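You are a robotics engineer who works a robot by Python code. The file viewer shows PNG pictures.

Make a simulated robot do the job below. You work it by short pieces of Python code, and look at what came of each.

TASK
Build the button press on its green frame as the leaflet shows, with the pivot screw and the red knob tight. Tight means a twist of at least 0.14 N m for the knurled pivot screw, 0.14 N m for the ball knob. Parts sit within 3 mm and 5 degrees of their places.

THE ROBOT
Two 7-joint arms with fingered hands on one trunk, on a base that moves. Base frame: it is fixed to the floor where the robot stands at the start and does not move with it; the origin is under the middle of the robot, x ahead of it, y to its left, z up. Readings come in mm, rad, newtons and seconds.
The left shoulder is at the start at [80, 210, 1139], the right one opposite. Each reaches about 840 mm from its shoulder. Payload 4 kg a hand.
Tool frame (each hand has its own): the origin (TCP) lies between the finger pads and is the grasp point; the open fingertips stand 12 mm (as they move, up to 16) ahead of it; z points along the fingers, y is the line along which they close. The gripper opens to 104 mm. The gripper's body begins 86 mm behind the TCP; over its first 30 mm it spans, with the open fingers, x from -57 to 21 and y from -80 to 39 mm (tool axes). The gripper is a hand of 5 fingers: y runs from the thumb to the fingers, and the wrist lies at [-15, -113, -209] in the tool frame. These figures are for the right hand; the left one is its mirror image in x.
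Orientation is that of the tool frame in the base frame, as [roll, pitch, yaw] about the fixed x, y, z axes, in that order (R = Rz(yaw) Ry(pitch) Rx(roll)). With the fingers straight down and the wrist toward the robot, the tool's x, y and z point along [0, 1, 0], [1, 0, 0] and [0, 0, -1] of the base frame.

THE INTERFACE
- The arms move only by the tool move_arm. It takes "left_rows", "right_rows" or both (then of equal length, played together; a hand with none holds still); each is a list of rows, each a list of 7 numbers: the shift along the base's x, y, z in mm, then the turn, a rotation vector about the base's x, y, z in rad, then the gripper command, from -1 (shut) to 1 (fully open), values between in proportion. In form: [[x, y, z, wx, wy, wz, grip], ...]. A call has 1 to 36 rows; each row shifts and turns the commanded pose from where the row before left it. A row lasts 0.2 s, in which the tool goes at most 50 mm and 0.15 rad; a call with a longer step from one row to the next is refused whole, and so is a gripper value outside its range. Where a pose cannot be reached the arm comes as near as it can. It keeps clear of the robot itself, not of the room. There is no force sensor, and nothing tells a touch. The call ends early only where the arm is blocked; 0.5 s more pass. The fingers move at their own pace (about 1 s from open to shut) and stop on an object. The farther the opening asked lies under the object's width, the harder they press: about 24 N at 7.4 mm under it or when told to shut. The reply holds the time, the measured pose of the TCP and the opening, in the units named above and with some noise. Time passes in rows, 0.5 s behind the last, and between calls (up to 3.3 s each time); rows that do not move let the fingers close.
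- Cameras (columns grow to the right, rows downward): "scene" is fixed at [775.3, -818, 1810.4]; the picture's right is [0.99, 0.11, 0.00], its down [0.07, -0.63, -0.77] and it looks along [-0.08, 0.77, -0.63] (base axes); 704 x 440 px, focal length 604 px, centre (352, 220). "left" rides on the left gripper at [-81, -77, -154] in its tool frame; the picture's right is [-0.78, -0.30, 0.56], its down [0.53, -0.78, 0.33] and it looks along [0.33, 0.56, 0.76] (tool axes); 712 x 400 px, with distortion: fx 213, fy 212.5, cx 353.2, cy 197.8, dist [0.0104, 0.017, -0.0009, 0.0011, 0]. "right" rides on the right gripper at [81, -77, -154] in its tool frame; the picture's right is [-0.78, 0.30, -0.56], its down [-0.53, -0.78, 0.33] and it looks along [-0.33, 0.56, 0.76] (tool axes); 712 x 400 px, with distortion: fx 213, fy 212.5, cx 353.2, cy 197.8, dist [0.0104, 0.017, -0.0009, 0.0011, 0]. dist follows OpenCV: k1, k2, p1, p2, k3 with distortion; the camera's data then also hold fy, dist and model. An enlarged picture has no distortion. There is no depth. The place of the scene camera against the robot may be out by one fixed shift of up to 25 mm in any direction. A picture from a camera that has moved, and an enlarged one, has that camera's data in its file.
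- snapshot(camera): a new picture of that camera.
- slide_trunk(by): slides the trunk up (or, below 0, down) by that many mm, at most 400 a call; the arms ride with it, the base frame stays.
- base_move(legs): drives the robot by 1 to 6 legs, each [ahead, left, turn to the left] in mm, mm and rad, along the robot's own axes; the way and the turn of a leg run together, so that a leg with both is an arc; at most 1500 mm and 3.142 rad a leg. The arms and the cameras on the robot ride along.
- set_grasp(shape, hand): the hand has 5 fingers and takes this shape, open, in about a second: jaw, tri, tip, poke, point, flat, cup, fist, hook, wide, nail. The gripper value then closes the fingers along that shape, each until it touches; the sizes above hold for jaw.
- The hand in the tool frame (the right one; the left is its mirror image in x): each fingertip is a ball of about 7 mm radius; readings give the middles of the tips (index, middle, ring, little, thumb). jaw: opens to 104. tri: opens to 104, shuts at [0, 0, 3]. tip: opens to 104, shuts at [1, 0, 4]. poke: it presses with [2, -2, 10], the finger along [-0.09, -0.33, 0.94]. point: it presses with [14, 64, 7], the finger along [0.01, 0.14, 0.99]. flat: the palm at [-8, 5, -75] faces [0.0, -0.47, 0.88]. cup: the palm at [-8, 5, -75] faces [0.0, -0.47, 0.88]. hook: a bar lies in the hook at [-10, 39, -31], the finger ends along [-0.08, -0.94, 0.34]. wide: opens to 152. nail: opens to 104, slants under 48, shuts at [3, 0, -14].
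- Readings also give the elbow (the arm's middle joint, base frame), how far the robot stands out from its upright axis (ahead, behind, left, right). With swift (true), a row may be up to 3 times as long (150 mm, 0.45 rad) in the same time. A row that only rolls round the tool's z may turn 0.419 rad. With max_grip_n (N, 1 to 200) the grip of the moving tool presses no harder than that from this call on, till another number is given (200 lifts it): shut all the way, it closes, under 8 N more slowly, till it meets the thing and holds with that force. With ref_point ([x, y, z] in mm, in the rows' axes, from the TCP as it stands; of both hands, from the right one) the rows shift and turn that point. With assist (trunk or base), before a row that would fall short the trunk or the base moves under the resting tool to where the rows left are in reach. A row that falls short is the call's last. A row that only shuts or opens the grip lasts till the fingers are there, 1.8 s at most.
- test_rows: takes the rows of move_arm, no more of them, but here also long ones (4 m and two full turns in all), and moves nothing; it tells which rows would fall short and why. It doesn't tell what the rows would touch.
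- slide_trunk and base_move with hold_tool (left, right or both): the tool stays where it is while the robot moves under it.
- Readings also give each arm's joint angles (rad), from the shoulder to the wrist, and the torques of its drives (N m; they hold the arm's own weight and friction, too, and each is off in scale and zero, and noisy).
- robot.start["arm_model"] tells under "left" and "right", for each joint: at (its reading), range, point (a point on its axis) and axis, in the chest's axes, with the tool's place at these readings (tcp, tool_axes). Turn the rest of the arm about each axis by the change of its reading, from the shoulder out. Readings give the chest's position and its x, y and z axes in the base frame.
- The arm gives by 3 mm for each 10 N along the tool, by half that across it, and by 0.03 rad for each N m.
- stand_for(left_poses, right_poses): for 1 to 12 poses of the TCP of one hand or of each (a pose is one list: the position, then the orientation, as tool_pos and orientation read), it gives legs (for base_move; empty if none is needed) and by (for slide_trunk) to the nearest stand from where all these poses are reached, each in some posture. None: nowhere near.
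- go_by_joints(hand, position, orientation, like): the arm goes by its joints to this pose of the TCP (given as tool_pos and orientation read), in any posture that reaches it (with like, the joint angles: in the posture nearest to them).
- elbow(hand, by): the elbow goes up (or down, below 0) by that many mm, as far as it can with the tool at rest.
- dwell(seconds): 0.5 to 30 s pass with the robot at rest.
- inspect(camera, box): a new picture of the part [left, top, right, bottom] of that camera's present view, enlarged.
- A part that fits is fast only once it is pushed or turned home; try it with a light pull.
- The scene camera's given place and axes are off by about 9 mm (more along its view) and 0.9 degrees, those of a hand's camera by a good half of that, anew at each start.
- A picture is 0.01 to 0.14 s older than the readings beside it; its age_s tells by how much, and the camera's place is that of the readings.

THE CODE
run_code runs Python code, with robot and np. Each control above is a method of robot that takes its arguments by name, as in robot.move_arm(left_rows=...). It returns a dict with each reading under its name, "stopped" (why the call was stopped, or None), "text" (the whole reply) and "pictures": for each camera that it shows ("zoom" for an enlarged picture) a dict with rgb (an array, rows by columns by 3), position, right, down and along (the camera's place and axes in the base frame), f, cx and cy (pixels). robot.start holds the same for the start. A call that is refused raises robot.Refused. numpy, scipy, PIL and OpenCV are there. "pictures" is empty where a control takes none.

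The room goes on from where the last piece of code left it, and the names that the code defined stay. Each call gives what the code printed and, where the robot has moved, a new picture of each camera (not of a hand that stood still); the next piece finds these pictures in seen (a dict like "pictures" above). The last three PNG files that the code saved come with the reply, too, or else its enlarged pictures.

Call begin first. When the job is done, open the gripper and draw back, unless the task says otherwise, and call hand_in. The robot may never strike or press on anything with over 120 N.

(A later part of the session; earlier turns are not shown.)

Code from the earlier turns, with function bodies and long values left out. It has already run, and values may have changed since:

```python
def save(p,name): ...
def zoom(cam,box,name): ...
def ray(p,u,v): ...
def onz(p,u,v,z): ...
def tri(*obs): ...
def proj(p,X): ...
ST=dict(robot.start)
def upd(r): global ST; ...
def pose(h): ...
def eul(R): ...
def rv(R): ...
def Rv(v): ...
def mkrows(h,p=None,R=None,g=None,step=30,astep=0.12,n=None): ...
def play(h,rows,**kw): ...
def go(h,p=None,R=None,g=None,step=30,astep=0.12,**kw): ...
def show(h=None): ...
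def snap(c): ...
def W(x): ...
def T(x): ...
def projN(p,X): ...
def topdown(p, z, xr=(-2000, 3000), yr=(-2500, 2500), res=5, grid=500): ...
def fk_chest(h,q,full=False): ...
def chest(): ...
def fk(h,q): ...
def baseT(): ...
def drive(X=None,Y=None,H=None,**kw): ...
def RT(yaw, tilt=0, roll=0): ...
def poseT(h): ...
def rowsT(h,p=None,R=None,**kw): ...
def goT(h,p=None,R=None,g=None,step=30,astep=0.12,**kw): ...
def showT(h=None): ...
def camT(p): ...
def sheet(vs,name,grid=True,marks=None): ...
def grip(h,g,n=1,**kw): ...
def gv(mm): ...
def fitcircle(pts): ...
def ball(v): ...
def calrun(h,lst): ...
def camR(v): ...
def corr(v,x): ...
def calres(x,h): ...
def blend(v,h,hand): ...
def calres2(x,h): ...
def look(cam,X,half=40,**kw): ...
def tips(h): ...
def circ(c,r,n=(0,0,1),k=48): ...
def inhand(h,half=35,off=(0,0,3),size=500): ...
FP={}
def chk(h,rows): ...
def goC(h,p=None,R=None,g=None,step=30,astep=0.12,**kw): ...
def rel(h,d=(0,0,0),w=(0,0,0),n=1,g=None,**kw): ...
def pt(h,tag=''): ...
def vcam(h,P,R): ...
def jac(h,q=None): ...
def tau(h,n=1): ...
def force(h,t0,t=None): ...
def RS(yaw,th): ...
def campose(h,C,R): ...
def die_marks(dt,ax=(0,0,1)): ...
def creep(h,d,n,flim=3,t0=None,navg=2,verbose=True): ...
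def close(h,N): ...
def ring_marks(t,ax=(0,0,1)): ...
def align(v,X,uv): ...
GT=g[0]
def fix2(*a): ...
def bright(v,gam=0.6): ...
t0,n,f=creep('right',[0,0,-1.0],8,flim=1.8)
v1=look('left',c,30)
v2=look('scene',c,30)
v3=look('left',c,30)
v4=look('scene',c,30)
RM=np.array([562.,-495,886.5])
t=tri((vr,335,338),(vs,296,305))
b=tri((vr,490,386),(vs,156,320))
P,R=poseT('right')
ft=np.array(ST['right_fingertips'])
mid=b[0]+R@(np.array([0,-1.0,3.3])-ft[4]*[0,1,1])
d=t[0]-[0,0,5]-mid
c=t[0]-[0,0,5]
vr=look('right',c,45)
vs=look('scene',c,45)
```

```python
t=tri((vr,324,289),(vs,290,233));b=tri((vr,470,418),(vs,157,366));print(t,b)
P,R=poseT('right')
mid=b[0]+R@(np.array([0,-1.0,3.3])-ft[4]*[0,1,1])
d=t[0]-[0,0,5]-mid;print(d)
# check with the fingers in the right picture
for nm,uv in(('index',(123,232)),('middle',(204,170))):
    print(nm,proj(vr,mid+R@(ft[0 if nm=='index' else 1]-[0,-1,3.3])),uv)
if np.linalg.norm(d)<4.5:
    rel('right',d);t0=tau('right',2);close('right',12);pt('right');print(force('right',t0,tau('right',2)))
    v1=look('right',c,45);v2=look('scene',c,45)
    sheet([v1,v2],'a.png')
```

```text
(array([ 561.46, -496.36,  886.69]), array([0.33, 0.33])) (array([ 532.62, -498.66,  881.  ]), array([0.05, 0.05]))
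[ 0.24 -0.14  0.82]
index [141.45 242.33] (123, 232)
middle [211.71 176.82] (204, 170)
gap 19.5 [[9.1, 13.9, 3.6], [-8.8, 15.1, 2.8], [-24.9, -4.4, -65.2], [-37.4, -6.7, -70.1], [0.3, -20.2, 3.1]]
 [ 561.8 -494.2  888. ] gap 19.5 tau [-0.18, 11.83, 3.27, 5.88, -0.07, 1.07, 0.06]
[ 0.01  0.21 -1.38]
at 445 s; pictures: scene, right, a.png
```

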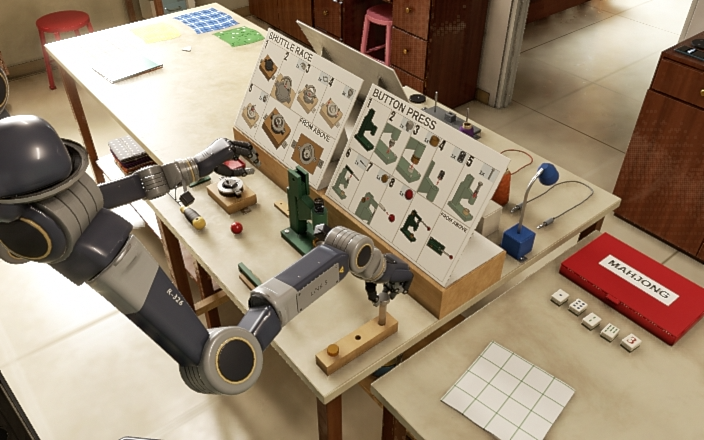

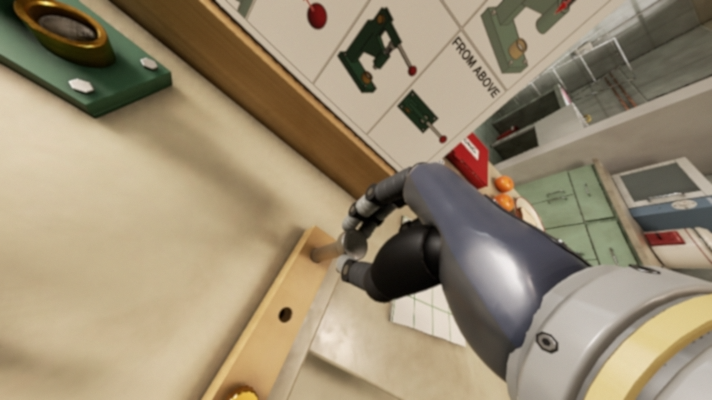

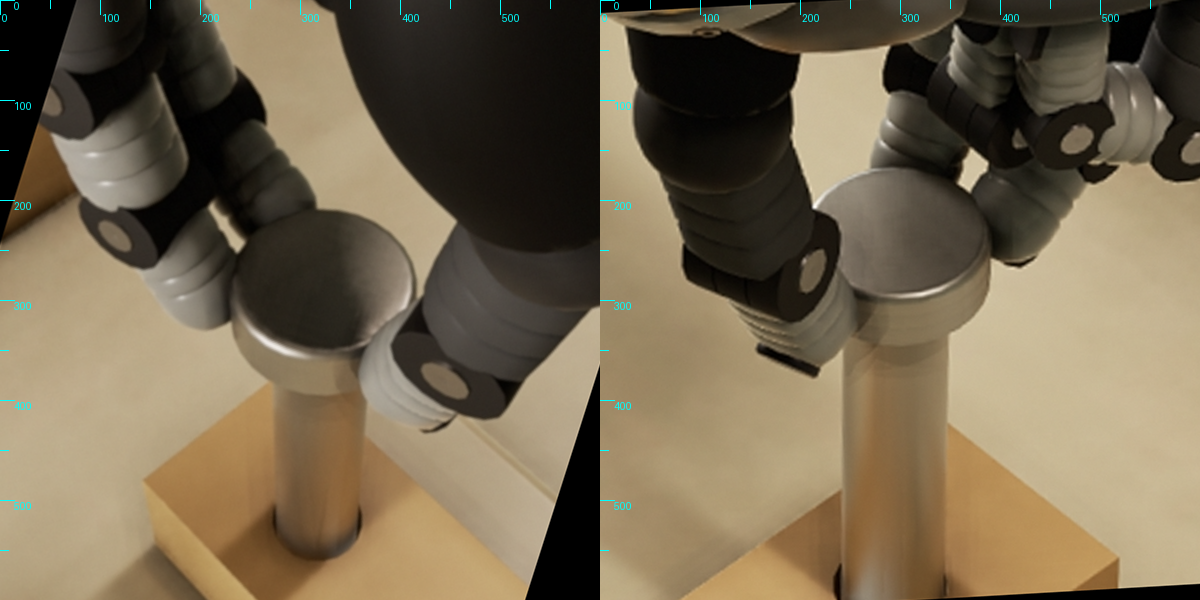

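```python
for i in range(6):
    rel('right',[0,0,6],n=2);print(poseT('right')[0],force('right',t0),ST['right_finger_gap'])
rel('right',[0,0,25],n=3)
P,R=poseT('right');c=P-[0,0,50]
vr=look('right',c,70);vs=look('scene',c,70)
sheet([vr,vs],'a.png')
```

```text
[ 563.07 -493.63  893.6 ] [ 0.87  0.51 -3.04] 19.5
[ 561.37 -493.91  899.5 ] [ 0.25  0.42 -2.24] 17.0
[ 561.94 -493.49  905.9 ] [ 0.86  0.29 -2.81] 17.0
[ 561.58 -495.68  912.7 ] [-0.17  0.18 -1.83] 17.0
[ 562.01 -495.12  917.3 ] [ 0.31  0.16 -1.92] 17.0
[ 561.44 -494.41  923.8 ] [ 0.33  0.3  -2.18] 17.0
at 451 s; pictures: scene, right, a.png
```

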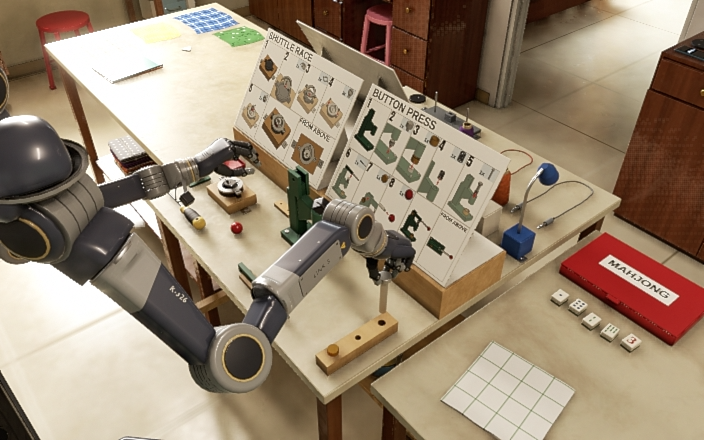

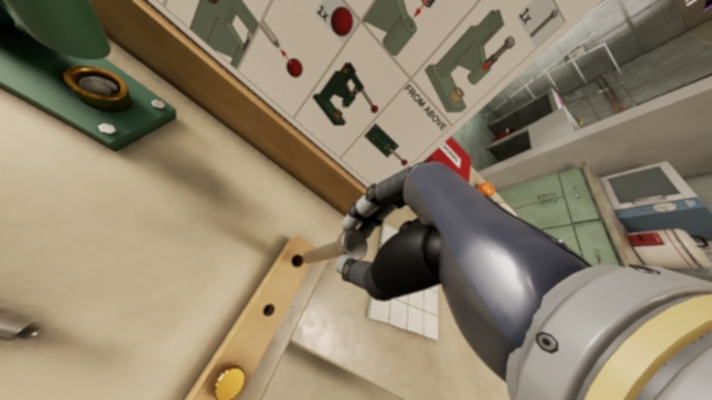

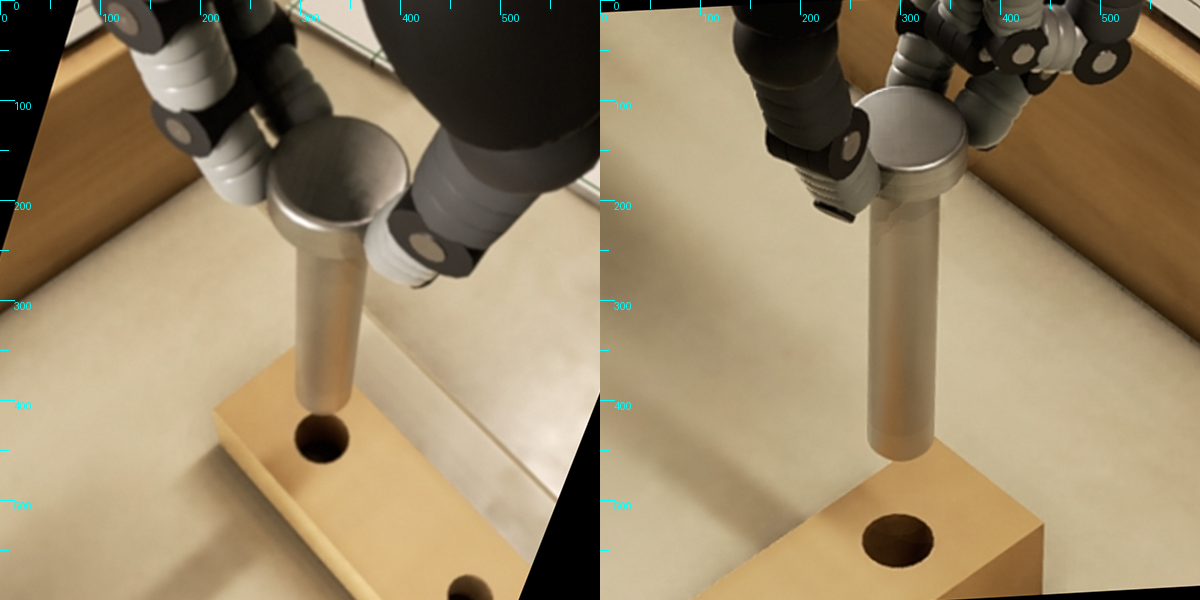

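```python
goC('right',[565,-460,1066],RT(5,0),step=20)
goC('right',GT+[0,-40,147],RT(5,0),step=20);showT('right')
c=GT+[0,-10,80]
vl=look('left',c,85,size=900);vs=look('scene',c,85,size=900)
sheet([vl,vs],'a.png',marks=[np.array([GT,GT+[0,0,150]]),np.array([GT+[0,-40,0],GT+[0,-40,150]])])
```

```text
right T [ 605.85 -256.4  1064.8 ] x [-0.08  1.   -0.  ] y [1.   0.08 0.  ] z [ 0. -0. -1.] gap 16.9 
  q [0.157, 1.129, -1.087, 1.15, 0.525, -1.293, 0.744] elb [ 300.52 -505.72 1201.8 ] tau [0.08, 15.54, 4.23, 4.48, -0.64, 0.92, 0.08]
baseT [ -38.61 -234.19   -0.02] chest z 1337.2 t 455.7
at 456 s; pictures: scene, right, a.png
```

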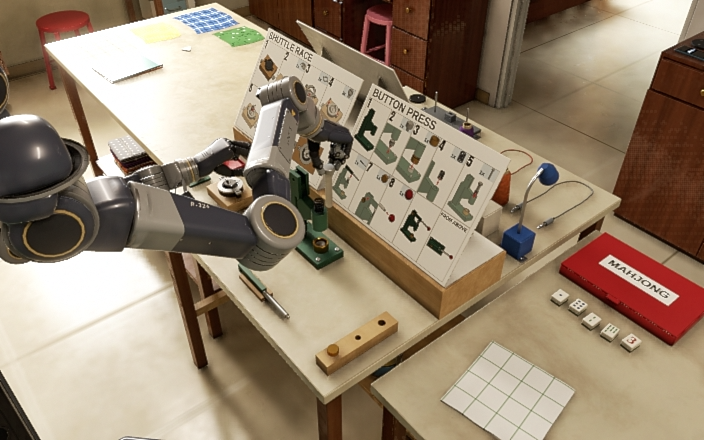

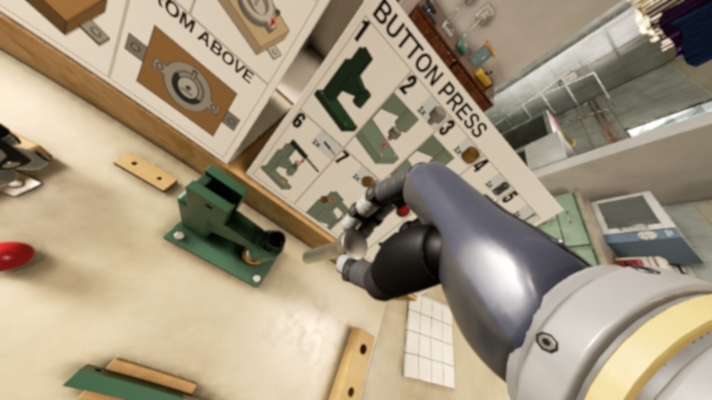

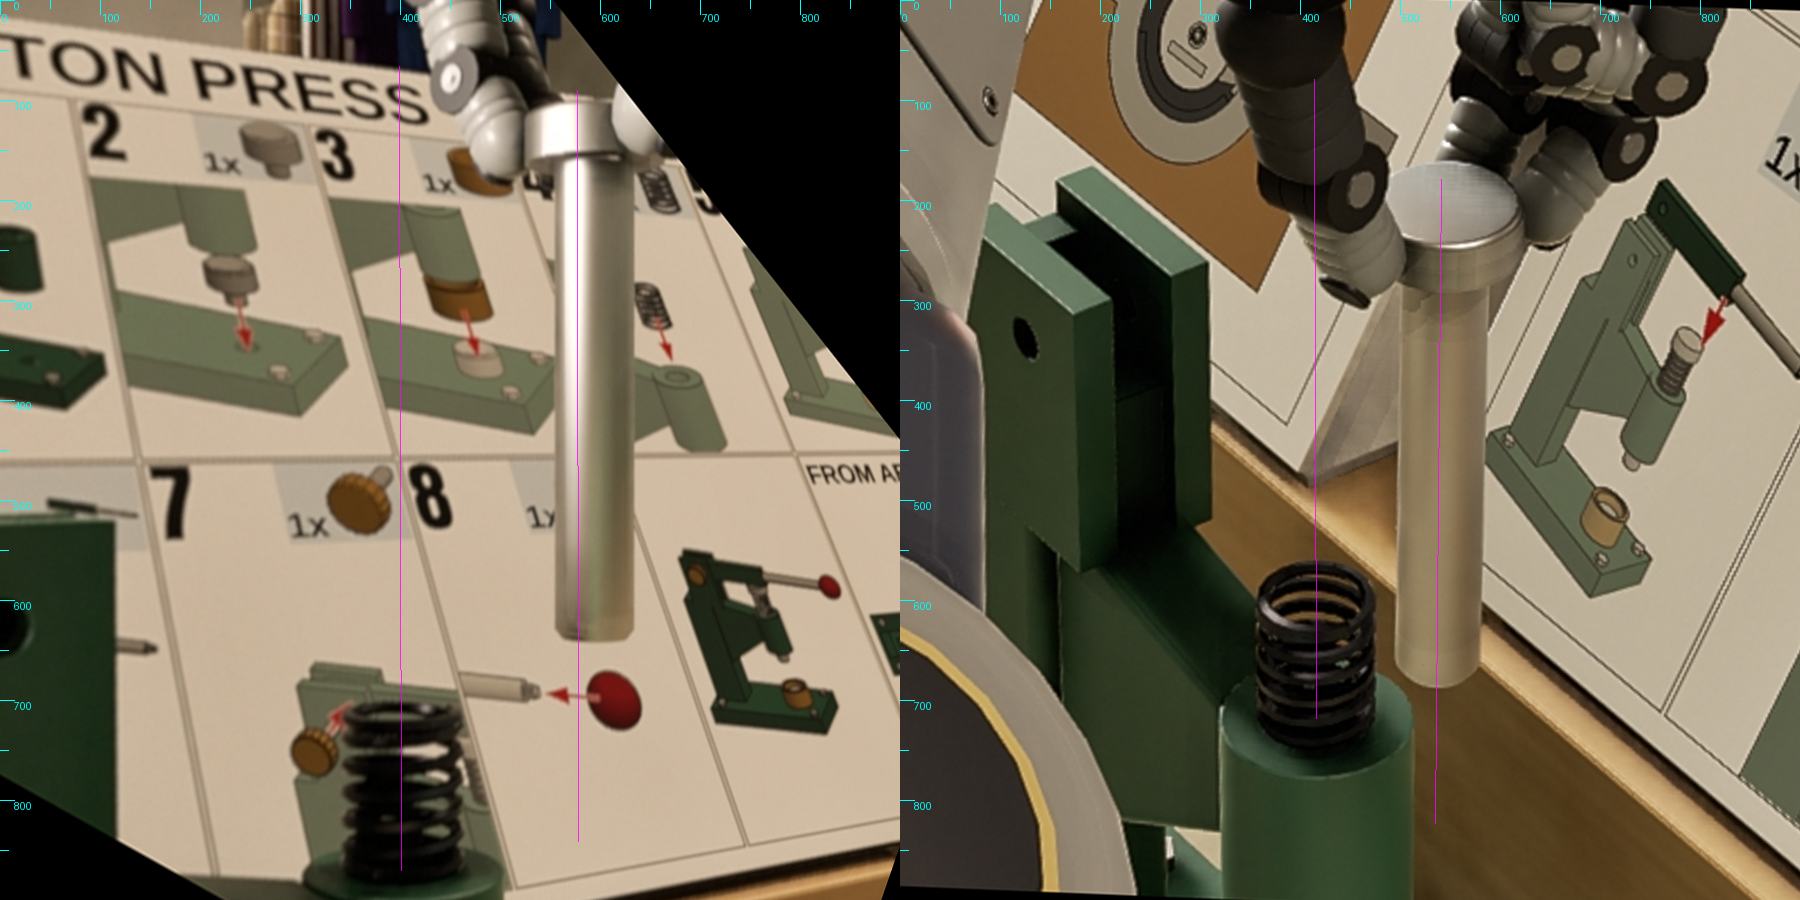

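```python
d=np.array([0,40,0])+fix2((vl,-2.85),(vs,-0.3));rel('right',d,n=4);rel('right',[0,0,-9],n=2);pt('right')
c=GT+[0,0,28]
vl=look('left',c,30);vs=look('scene',c,30)
sheet([bright(vl,.8),bright(vs,.8)],'a.png',marks=[np.array([GT,GT+[0,0,150]])])
```

```text
[ 607.4  -213.55 1055.9 ] gap 18.4 tau [-0.12, 16.29, 4.2, 4.42, -0.6, 0.8, 0.06]
at 458 s; pictures: scene, right, a.png
```

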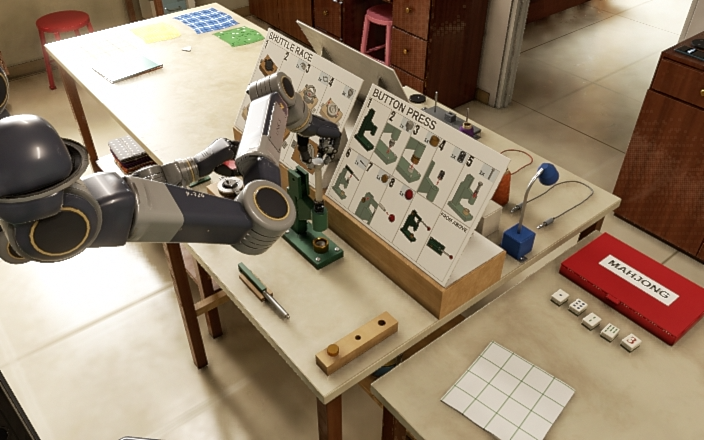

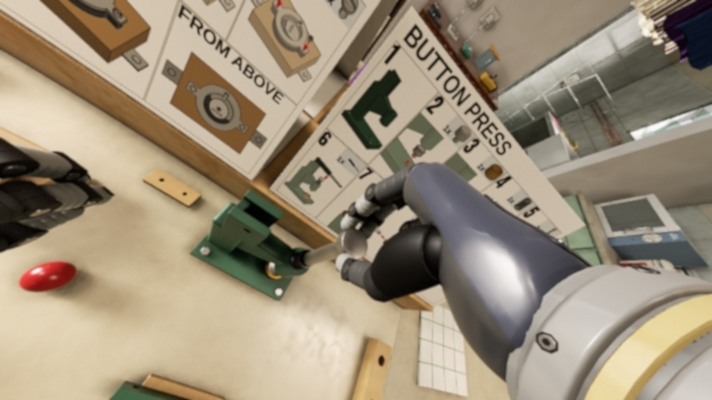

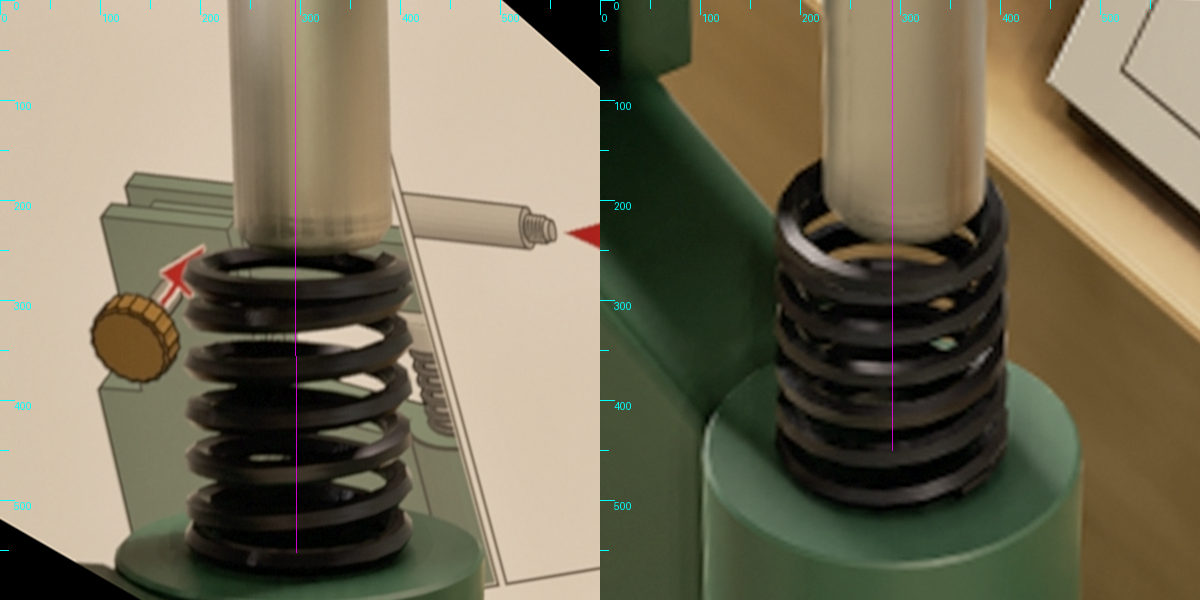

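```python
rel('right',fix2((vl,-1.4),(vs,-1.15)));rel('right',[0,0,-1]);pt('right')
vl=look('left',c,30);vs=look('scene',c,30)
sheet([bright(vl,.8),bright(vs,.8)],'a.png',marks=[np.array([GT,GT+[0,0,150]])])
```

```text
[ 608.18 -211.35 1055.5 ] gap 17.9 tau [-0.01, 16.12, 3.68, 4.48, -0.71, 0.81, 0.12]
at 459 s; pictures: scene, a.png
```

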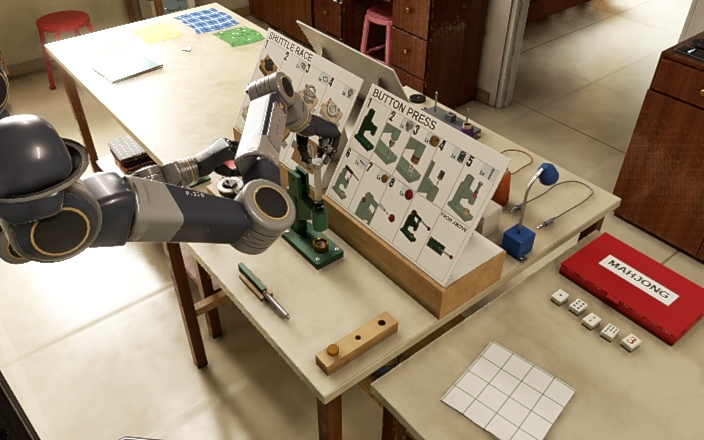

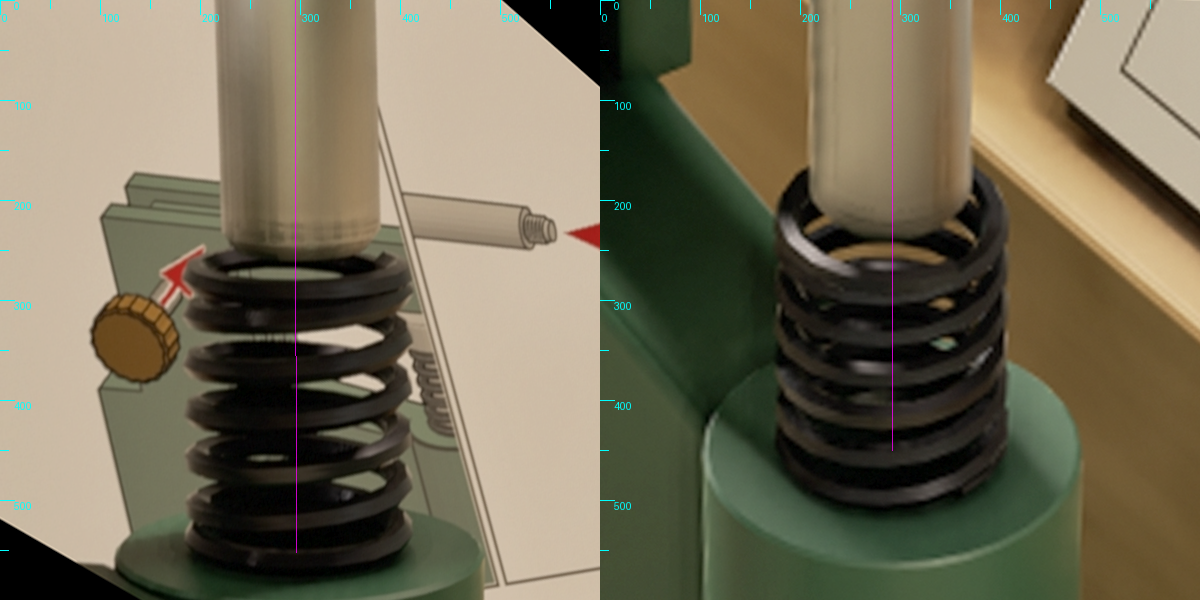

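```python
t0,n,f=creep('right',[0,0,-2],4,flim=2)
if n==4 and f[2]<2: t0,n,f=creep('right',[0,0,-4],4,flim=2,t0=t0)
vl=look('left',c,30);vs=look('scene',c,30)
sheet([bright(vl,.8),bright(vs,.8)],'a.png',marks=[np.array([GT,GT+[0,0,150]])])
```

```text
1 [ 608.68 -211.71 1053.5 ] [ 0.21  0.26 -0.13]
2 [ 606.7  -211.99 1049.4 ] [-0.08 -0.07 -0.14]
3 [ 607.33 -211.5  1047.6 ] [-0.12 -0.07 -0.17]
4 [ 608.39 -211.   1046.3 ] [-0.09 -0.02  0.06]
1 [ 608.04 -211.21 1042.6 ] [ 0.05  0.02 -0.16]
2 [ 606.91 -211.5  1038.6 ] [ 0.27 -0.05 -0.49]
3 [ 607.48 -211.78 1034.9 ] [-0.04 -0.01 -0.1 ]
4 [ 607.12 -211.85 1030.2 ] [ 0.12 -0.01 -0.32]
at 470 s; pictures: scene, right, a.png
```

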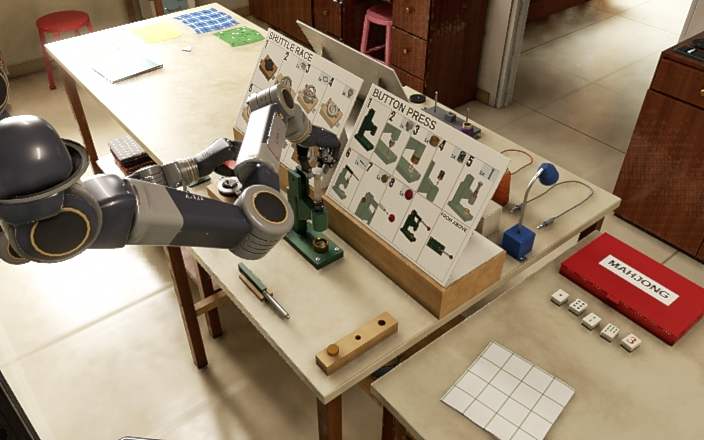

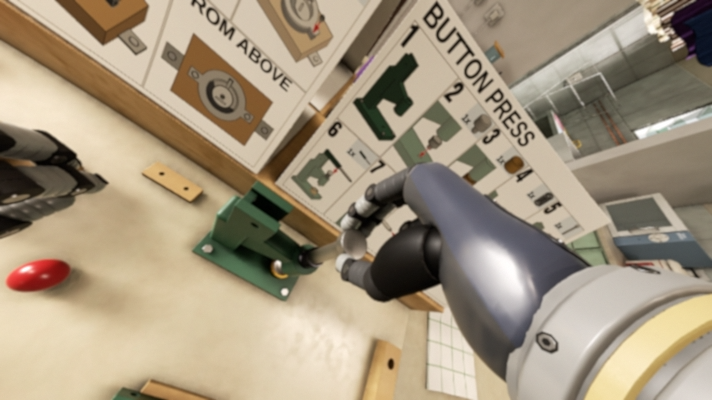

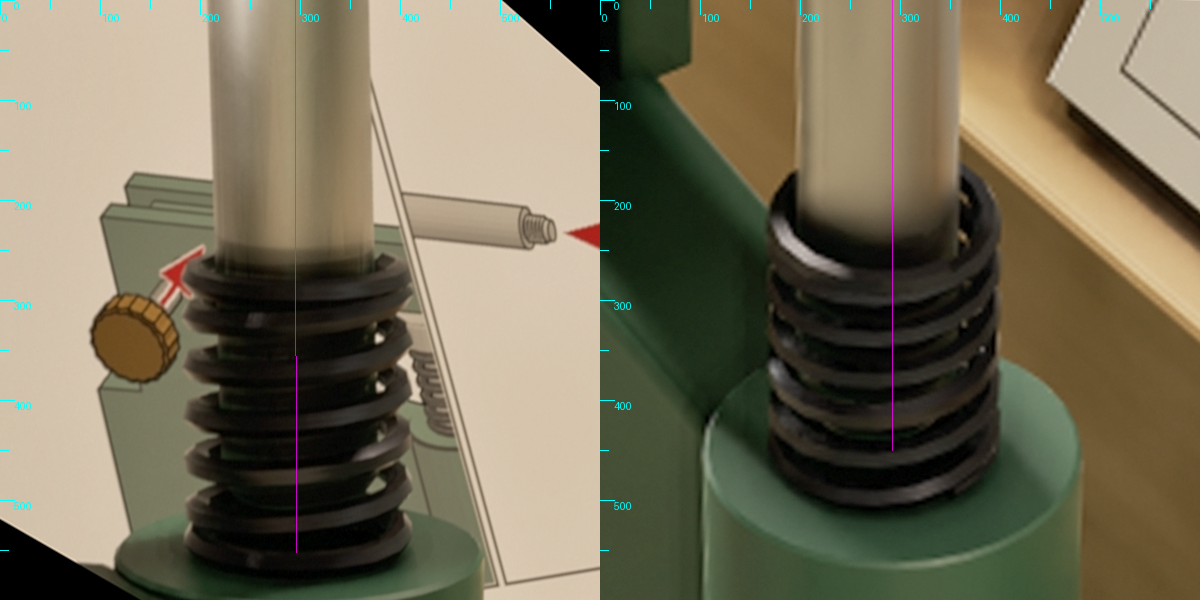

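```python
rel('right',fix2((vl,0.1),(vs,1.5)))
t0,n,f=creep('right',[0,0,-2],6,flim=2.5,t0=t0)
vl=look('left',c,30);vs=look('scene',c,30)
sheet([bright(vl,.8),bright(vs,.8)],'a.png',marks=[np.array([GT,GT+[0,0,150]])])
```

```text
1 [ 607.26 -212.7  1028.4 ] [ 0.2   0.03 -0.2 ]
2 [ 609.38 -211.99 1025.7 ] [-0.03 -0.15 -0.03]
3 [ 608.61 -212.2  1022.3 ] [-0.04 -0.05 -0.06]
4 [ 608.68 -211.71 1022.4 ] [ 0.32 -0.05 -0.42]
5 [ 607.62 -212.49 1021.3 ] [ 0.2   0.11 -0.14]
6 [ 608.61 -212.49 1016.2 ] [ 0.06 -0.   -0.14]
at 477 s; pictures: scene, right, a.png
```

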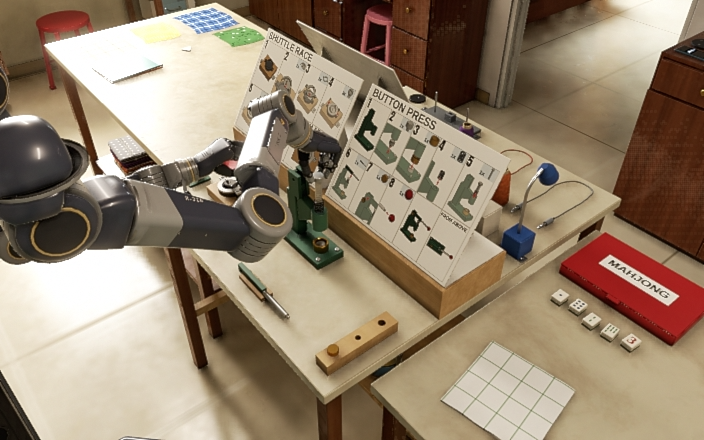

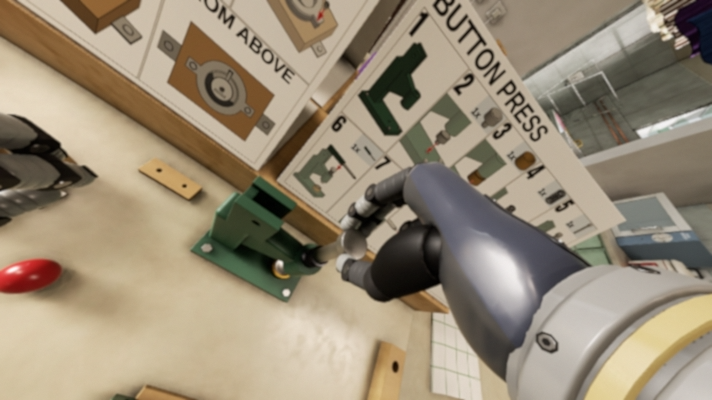

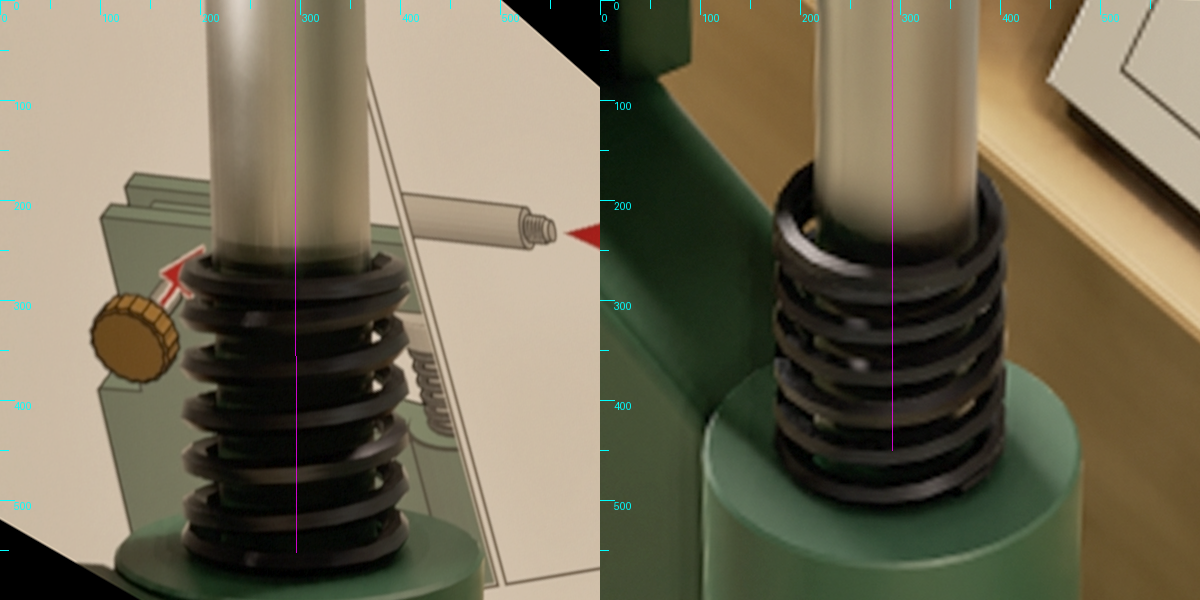

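```python
rel('right',fix2((vl,0.7),(vs,-0.3)))
t0,n,f=creep('right',[0,0,-5],10,flim=3,t0=t0)
if np.linalg.norm(f)<3: t0,n,f=creep('right',[0,0,-1.5],10,flim=2.5,t0=t0)
vl=look('left',c,30);vs=look('scene',c,30)
sheet([bright(vl,.8),bright(vs,.8)],'a.png',marks=[np.array([GT,GT+[0,0,150]])])
```

```text
1 [ 607.9  -213.05 1013.6 ] [ 0.66  0.02 -0.68]
2 [ 607.55 -214.25 1008.9 ] [ 1.04  0.1  -0.98]
3 [ 608.47 -213.19 1005.2 ] [ 0.53 -0.13 -0.15]
4 [ 609.17 -214.61 1000.2 ] [ 0.28 -0.23 -0.38]
5 [ 607.12 -213.83  994.3 ] [ 0.65 -0.14 -0.43]
6 [ 608.47 -213.48  990.3 ] [ 0.4  -0.06 -0.44]
7 [ 607.97 -212.98  985.7 ] [ 0.05 -0.25  0.13]
8 [ 607.33 -212.63  979.8 ] [ 0.58  0.09 -0.34]
9 [ 608.04 -214.32  973.9 ] [ 0.74  0.09 -0.7 ]
10 [ 608.39 -212.41  969.5 ] [ 0.33 -0.18 -0.11]
1 [ 607.97 -212.84  966.9 ] [ 0.22 -0.42 -0.79]
2 [ 607.83 -212.84  965.7 ] [-0.22 -0.33 -0.2 ]
3 [ 606.84 -213.83  964.1 ] [ 0.33 -0.09 -0.05]
4 [ 607.48 -214.18  963.3 ] [ 0.45 -0.08 -0.15]
5 [ 608.54 -213.4   961.3 ] [ 0.58 -0.06 -0.43]
6 [ 607.05 -213.33  960.9 ] [ 0.88  0.02 -0.02]
7 [ 606.91 -213.05  960.6 ] [ 0.85 -0.32  2.6 ]
at 495 s; pictures: scene, right, a.png
```

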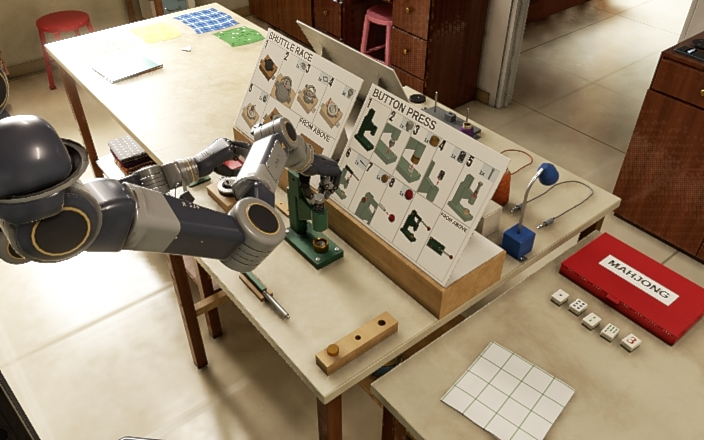

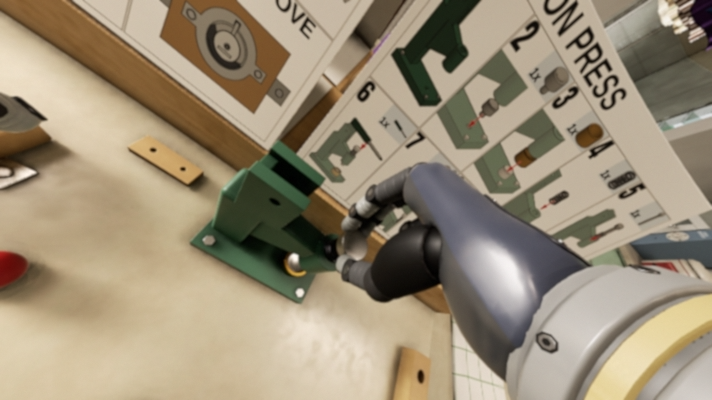

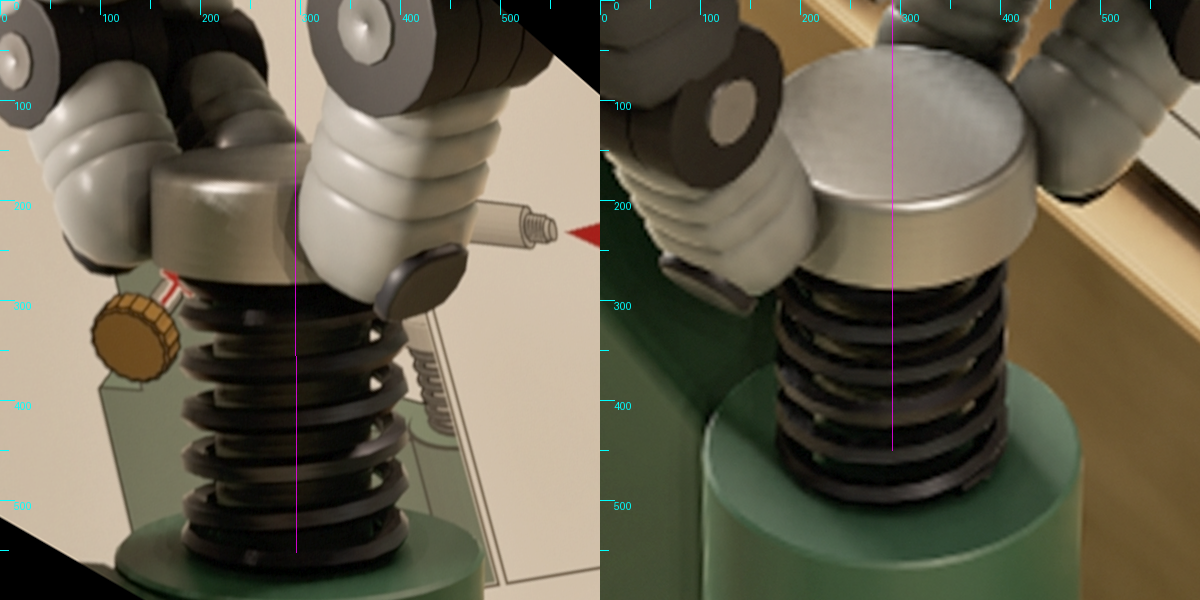

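```python
rel('right',[0,0,0.6]);grip('right',gv(46));upd(robot.dwell(seconds=0.7));print(ST['right_finger_gap'])
rel('right',[0,0,30],n=4);rel('right',[10,-10,50],n=3)
goC('right',[660,-240,1050],RT(5,0),step=20)
FK=np.array([607,-135,975.])
vl=look('left',FK,40);vr=look('right',FK,40);vs=look('scene',FK,40)
sheet([bright(vl),bright(vr),bright(vs)],'a.png')
c=np.array([607,-190,900.]);sheet([look('left',c,110,size=800),look('scene',c,110,size=800)],'b.png')
```

```text
44.9
at 502 s; pictures: scene, right, a.png, b.png
```

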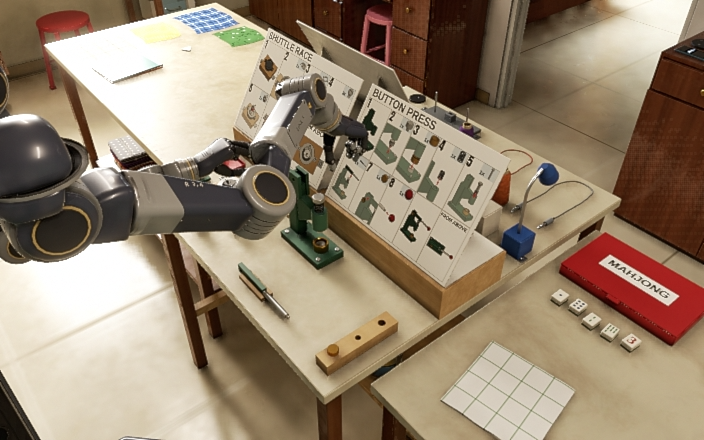

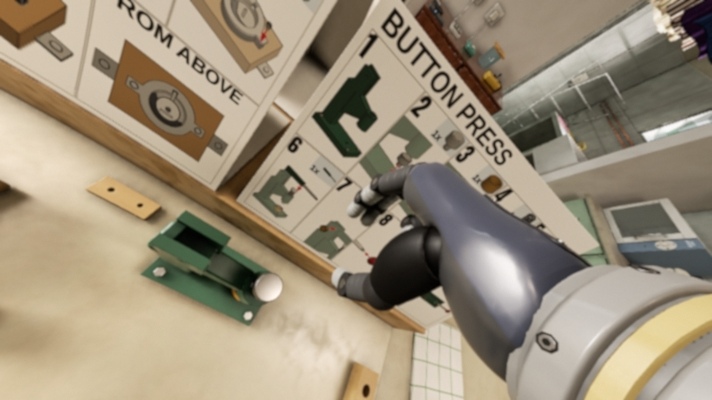

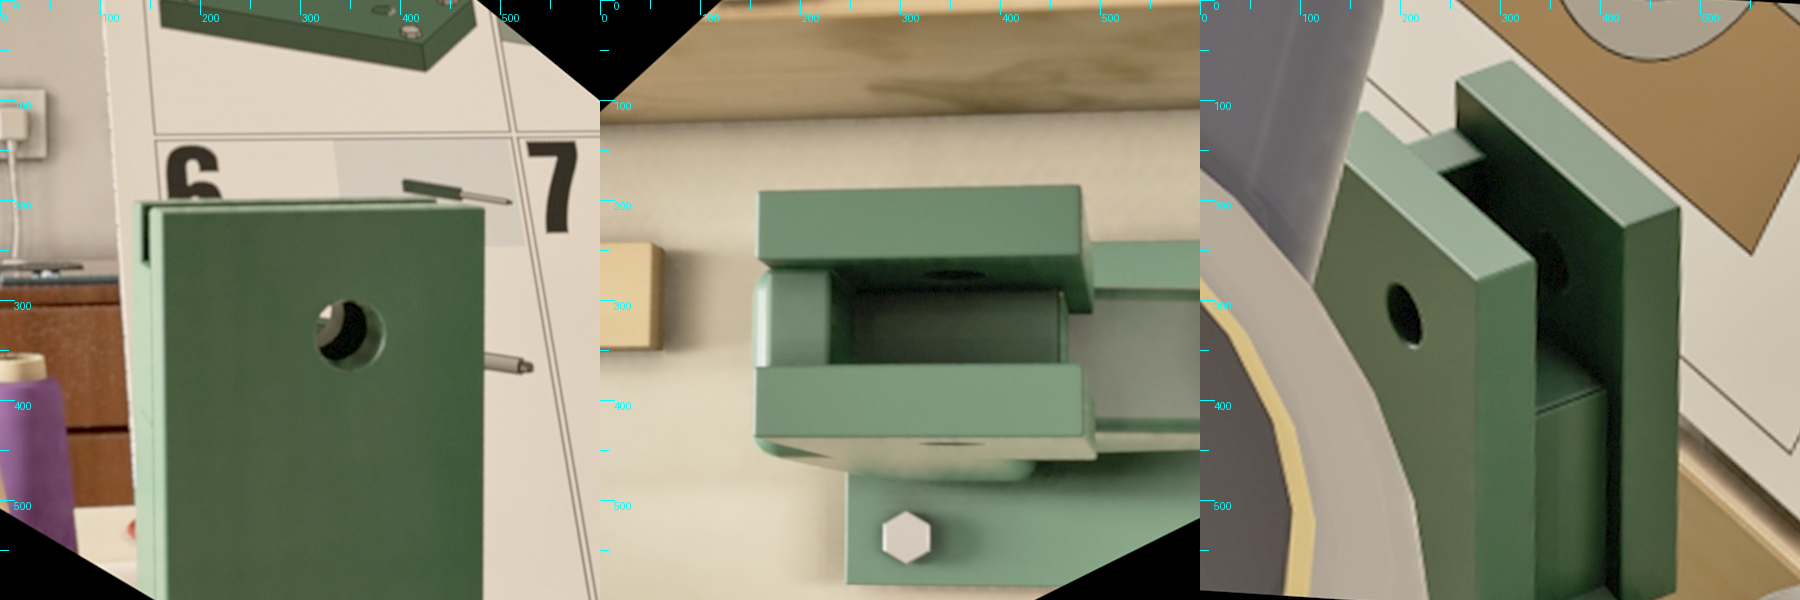

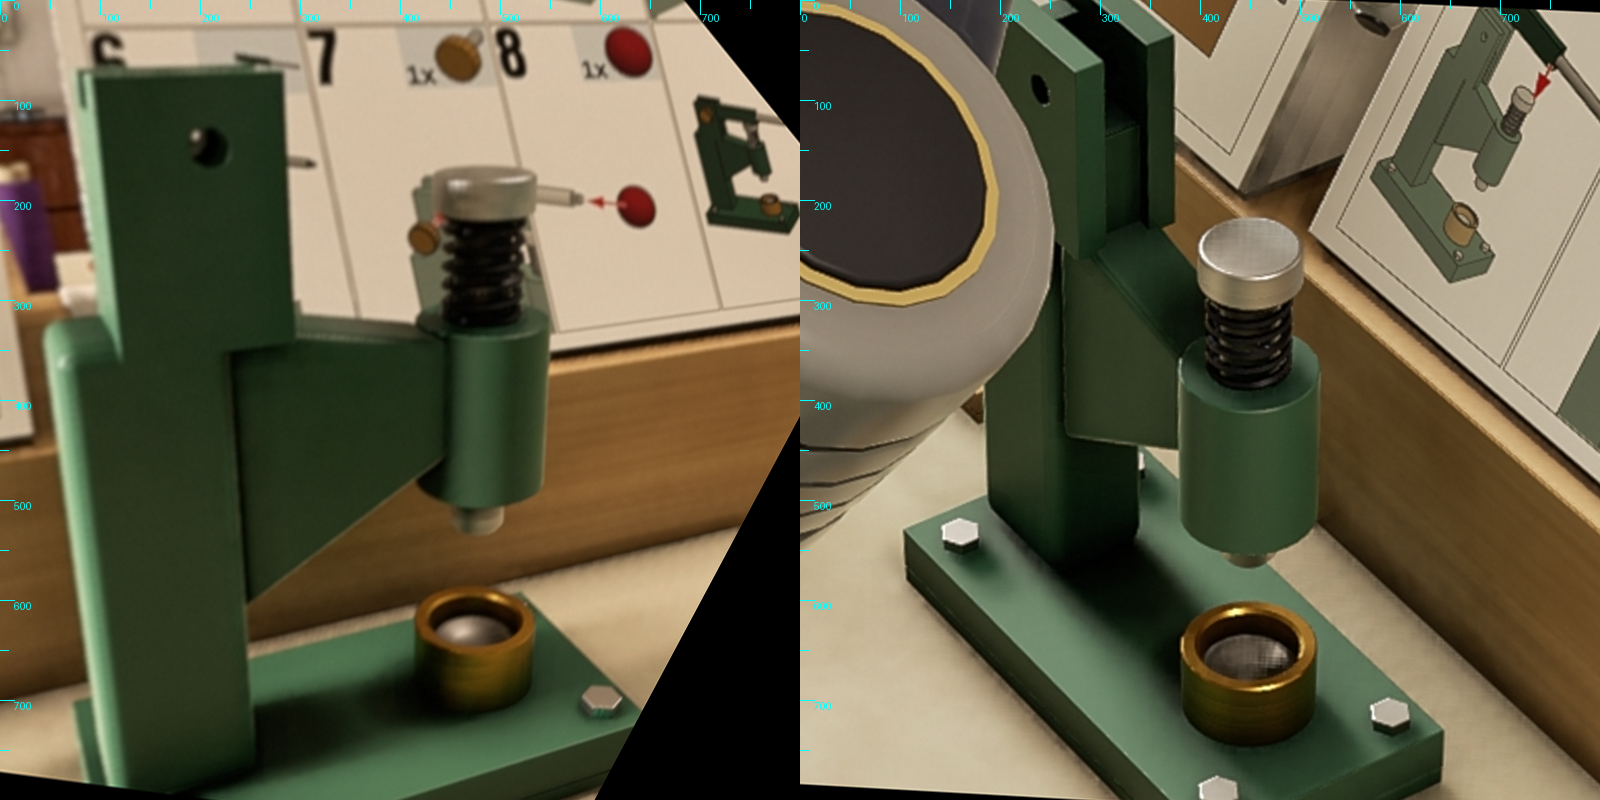

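```python
FF=dict(nOR=[(vl,484,210),(vr,480,435),(vs,278,280)],nOL=[(vl,165,210),(vr,155,436)],nIR=[(vr,481,365),(vs,336,259)],nIL=[(vr,155,367),(vs,164,112)],
fIR=[(vr,481,254),(vs,425,227)],fOR=[(vr,480,185),(vs,480,208)],fIL=[(vr,157,261),(vs,255,78)],fOL=[(vr,158,192),(vs,311,60)],wall=[(vr,231,270),(vs,285,156)],floor=[(vr,461,292),(vs,404,386)],piv=[(vl,351,335),(vs,204,315),(vr,351,443)])
for k,o in FF.items():
    X,e=tri(*o);FP[k]=X;print(k,X,e)
VFORK=(vl,vr,vs)
goC('right',[560,-300,1040],RT(5,0));goC('right',[450,-260,930],RT(5,0),g=gv(36))
Rl=RT(-35,30);P=campose('left',[300,-40,1000],Rl);print(P);goC('left',[470,-30,980],RT(-15,45),step=20);goC('left',P,Rl,step=20);showT()
c=np.array([425,-235,795.])
vl=look('left',c,125,size=900);vr=look('right',c,125,size=900)
sheet([vl,vr],'a.png')
```

```text
nOR [ 590.77 -154.85  986.97] [1.03 0.99 0.94]
nOL [ 590.4  -113.59  987.35] [1.46 1.46]
nIR [ 599.79 -154.67  987.54] [0.77 0.77]
nIL [ 600.11 -112.17  986.44] [0.54 0.54]
fIR [ 613.91 -154.8   987.37] [0.57 0.57]
fOR [ 622.84 -154.74  987.04] [0.41 0.41]
fIL [ 614.18 -112.5   986.92] [0.69 0.69]
fOL [ 623.39 -112.37  986.38] [0.54 0.54]
wall [ 613.76 -120.95  979.24] [0.51 0.51]
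floor [ 612.9  -151.28  959.81] [0.72 0.72]
piv [ 590.48 -137.24  971.34] [1.18 0.65 1.25]
[464.38 -54.97 904.93]
left T [464.78 -52.26 905.5 ] x [ 0.58  0.82 -0.01] y [ 0.71 -0.5   0.5 ] z [ 0.4  -0.29 -0.87] gap 11.9 
  q [0.648, 0.016, -0.288, 1.466, 1.154, -0.991, -1.408] elb [  28.64  -26.94 1039.4 ] tau [-0.05, 4.22, -1.09, 7.29, 0.87, 0.01, 0.01]
right T [ 448.45 -261.35  931.8 ] x [-0.09  1.   -0.  ] y [ 1.    0.09 -0.  ] z [-0. -0. -1.] gap 34.8 
  q [0.471, 0.62, -1.422, 1.606, 0.098, -1.293, 0.956] elb [ 184.55 -539.52 1092.1 ] tau [-0.18, 7.78, 3.01, 5.45, -0.6, 0.47, 0.06]
baseT [ -38.61 -234.19   -0.02] chest z 1338.8 t 507.3
at 507 s; pictures: scene, right, left, a.png
```

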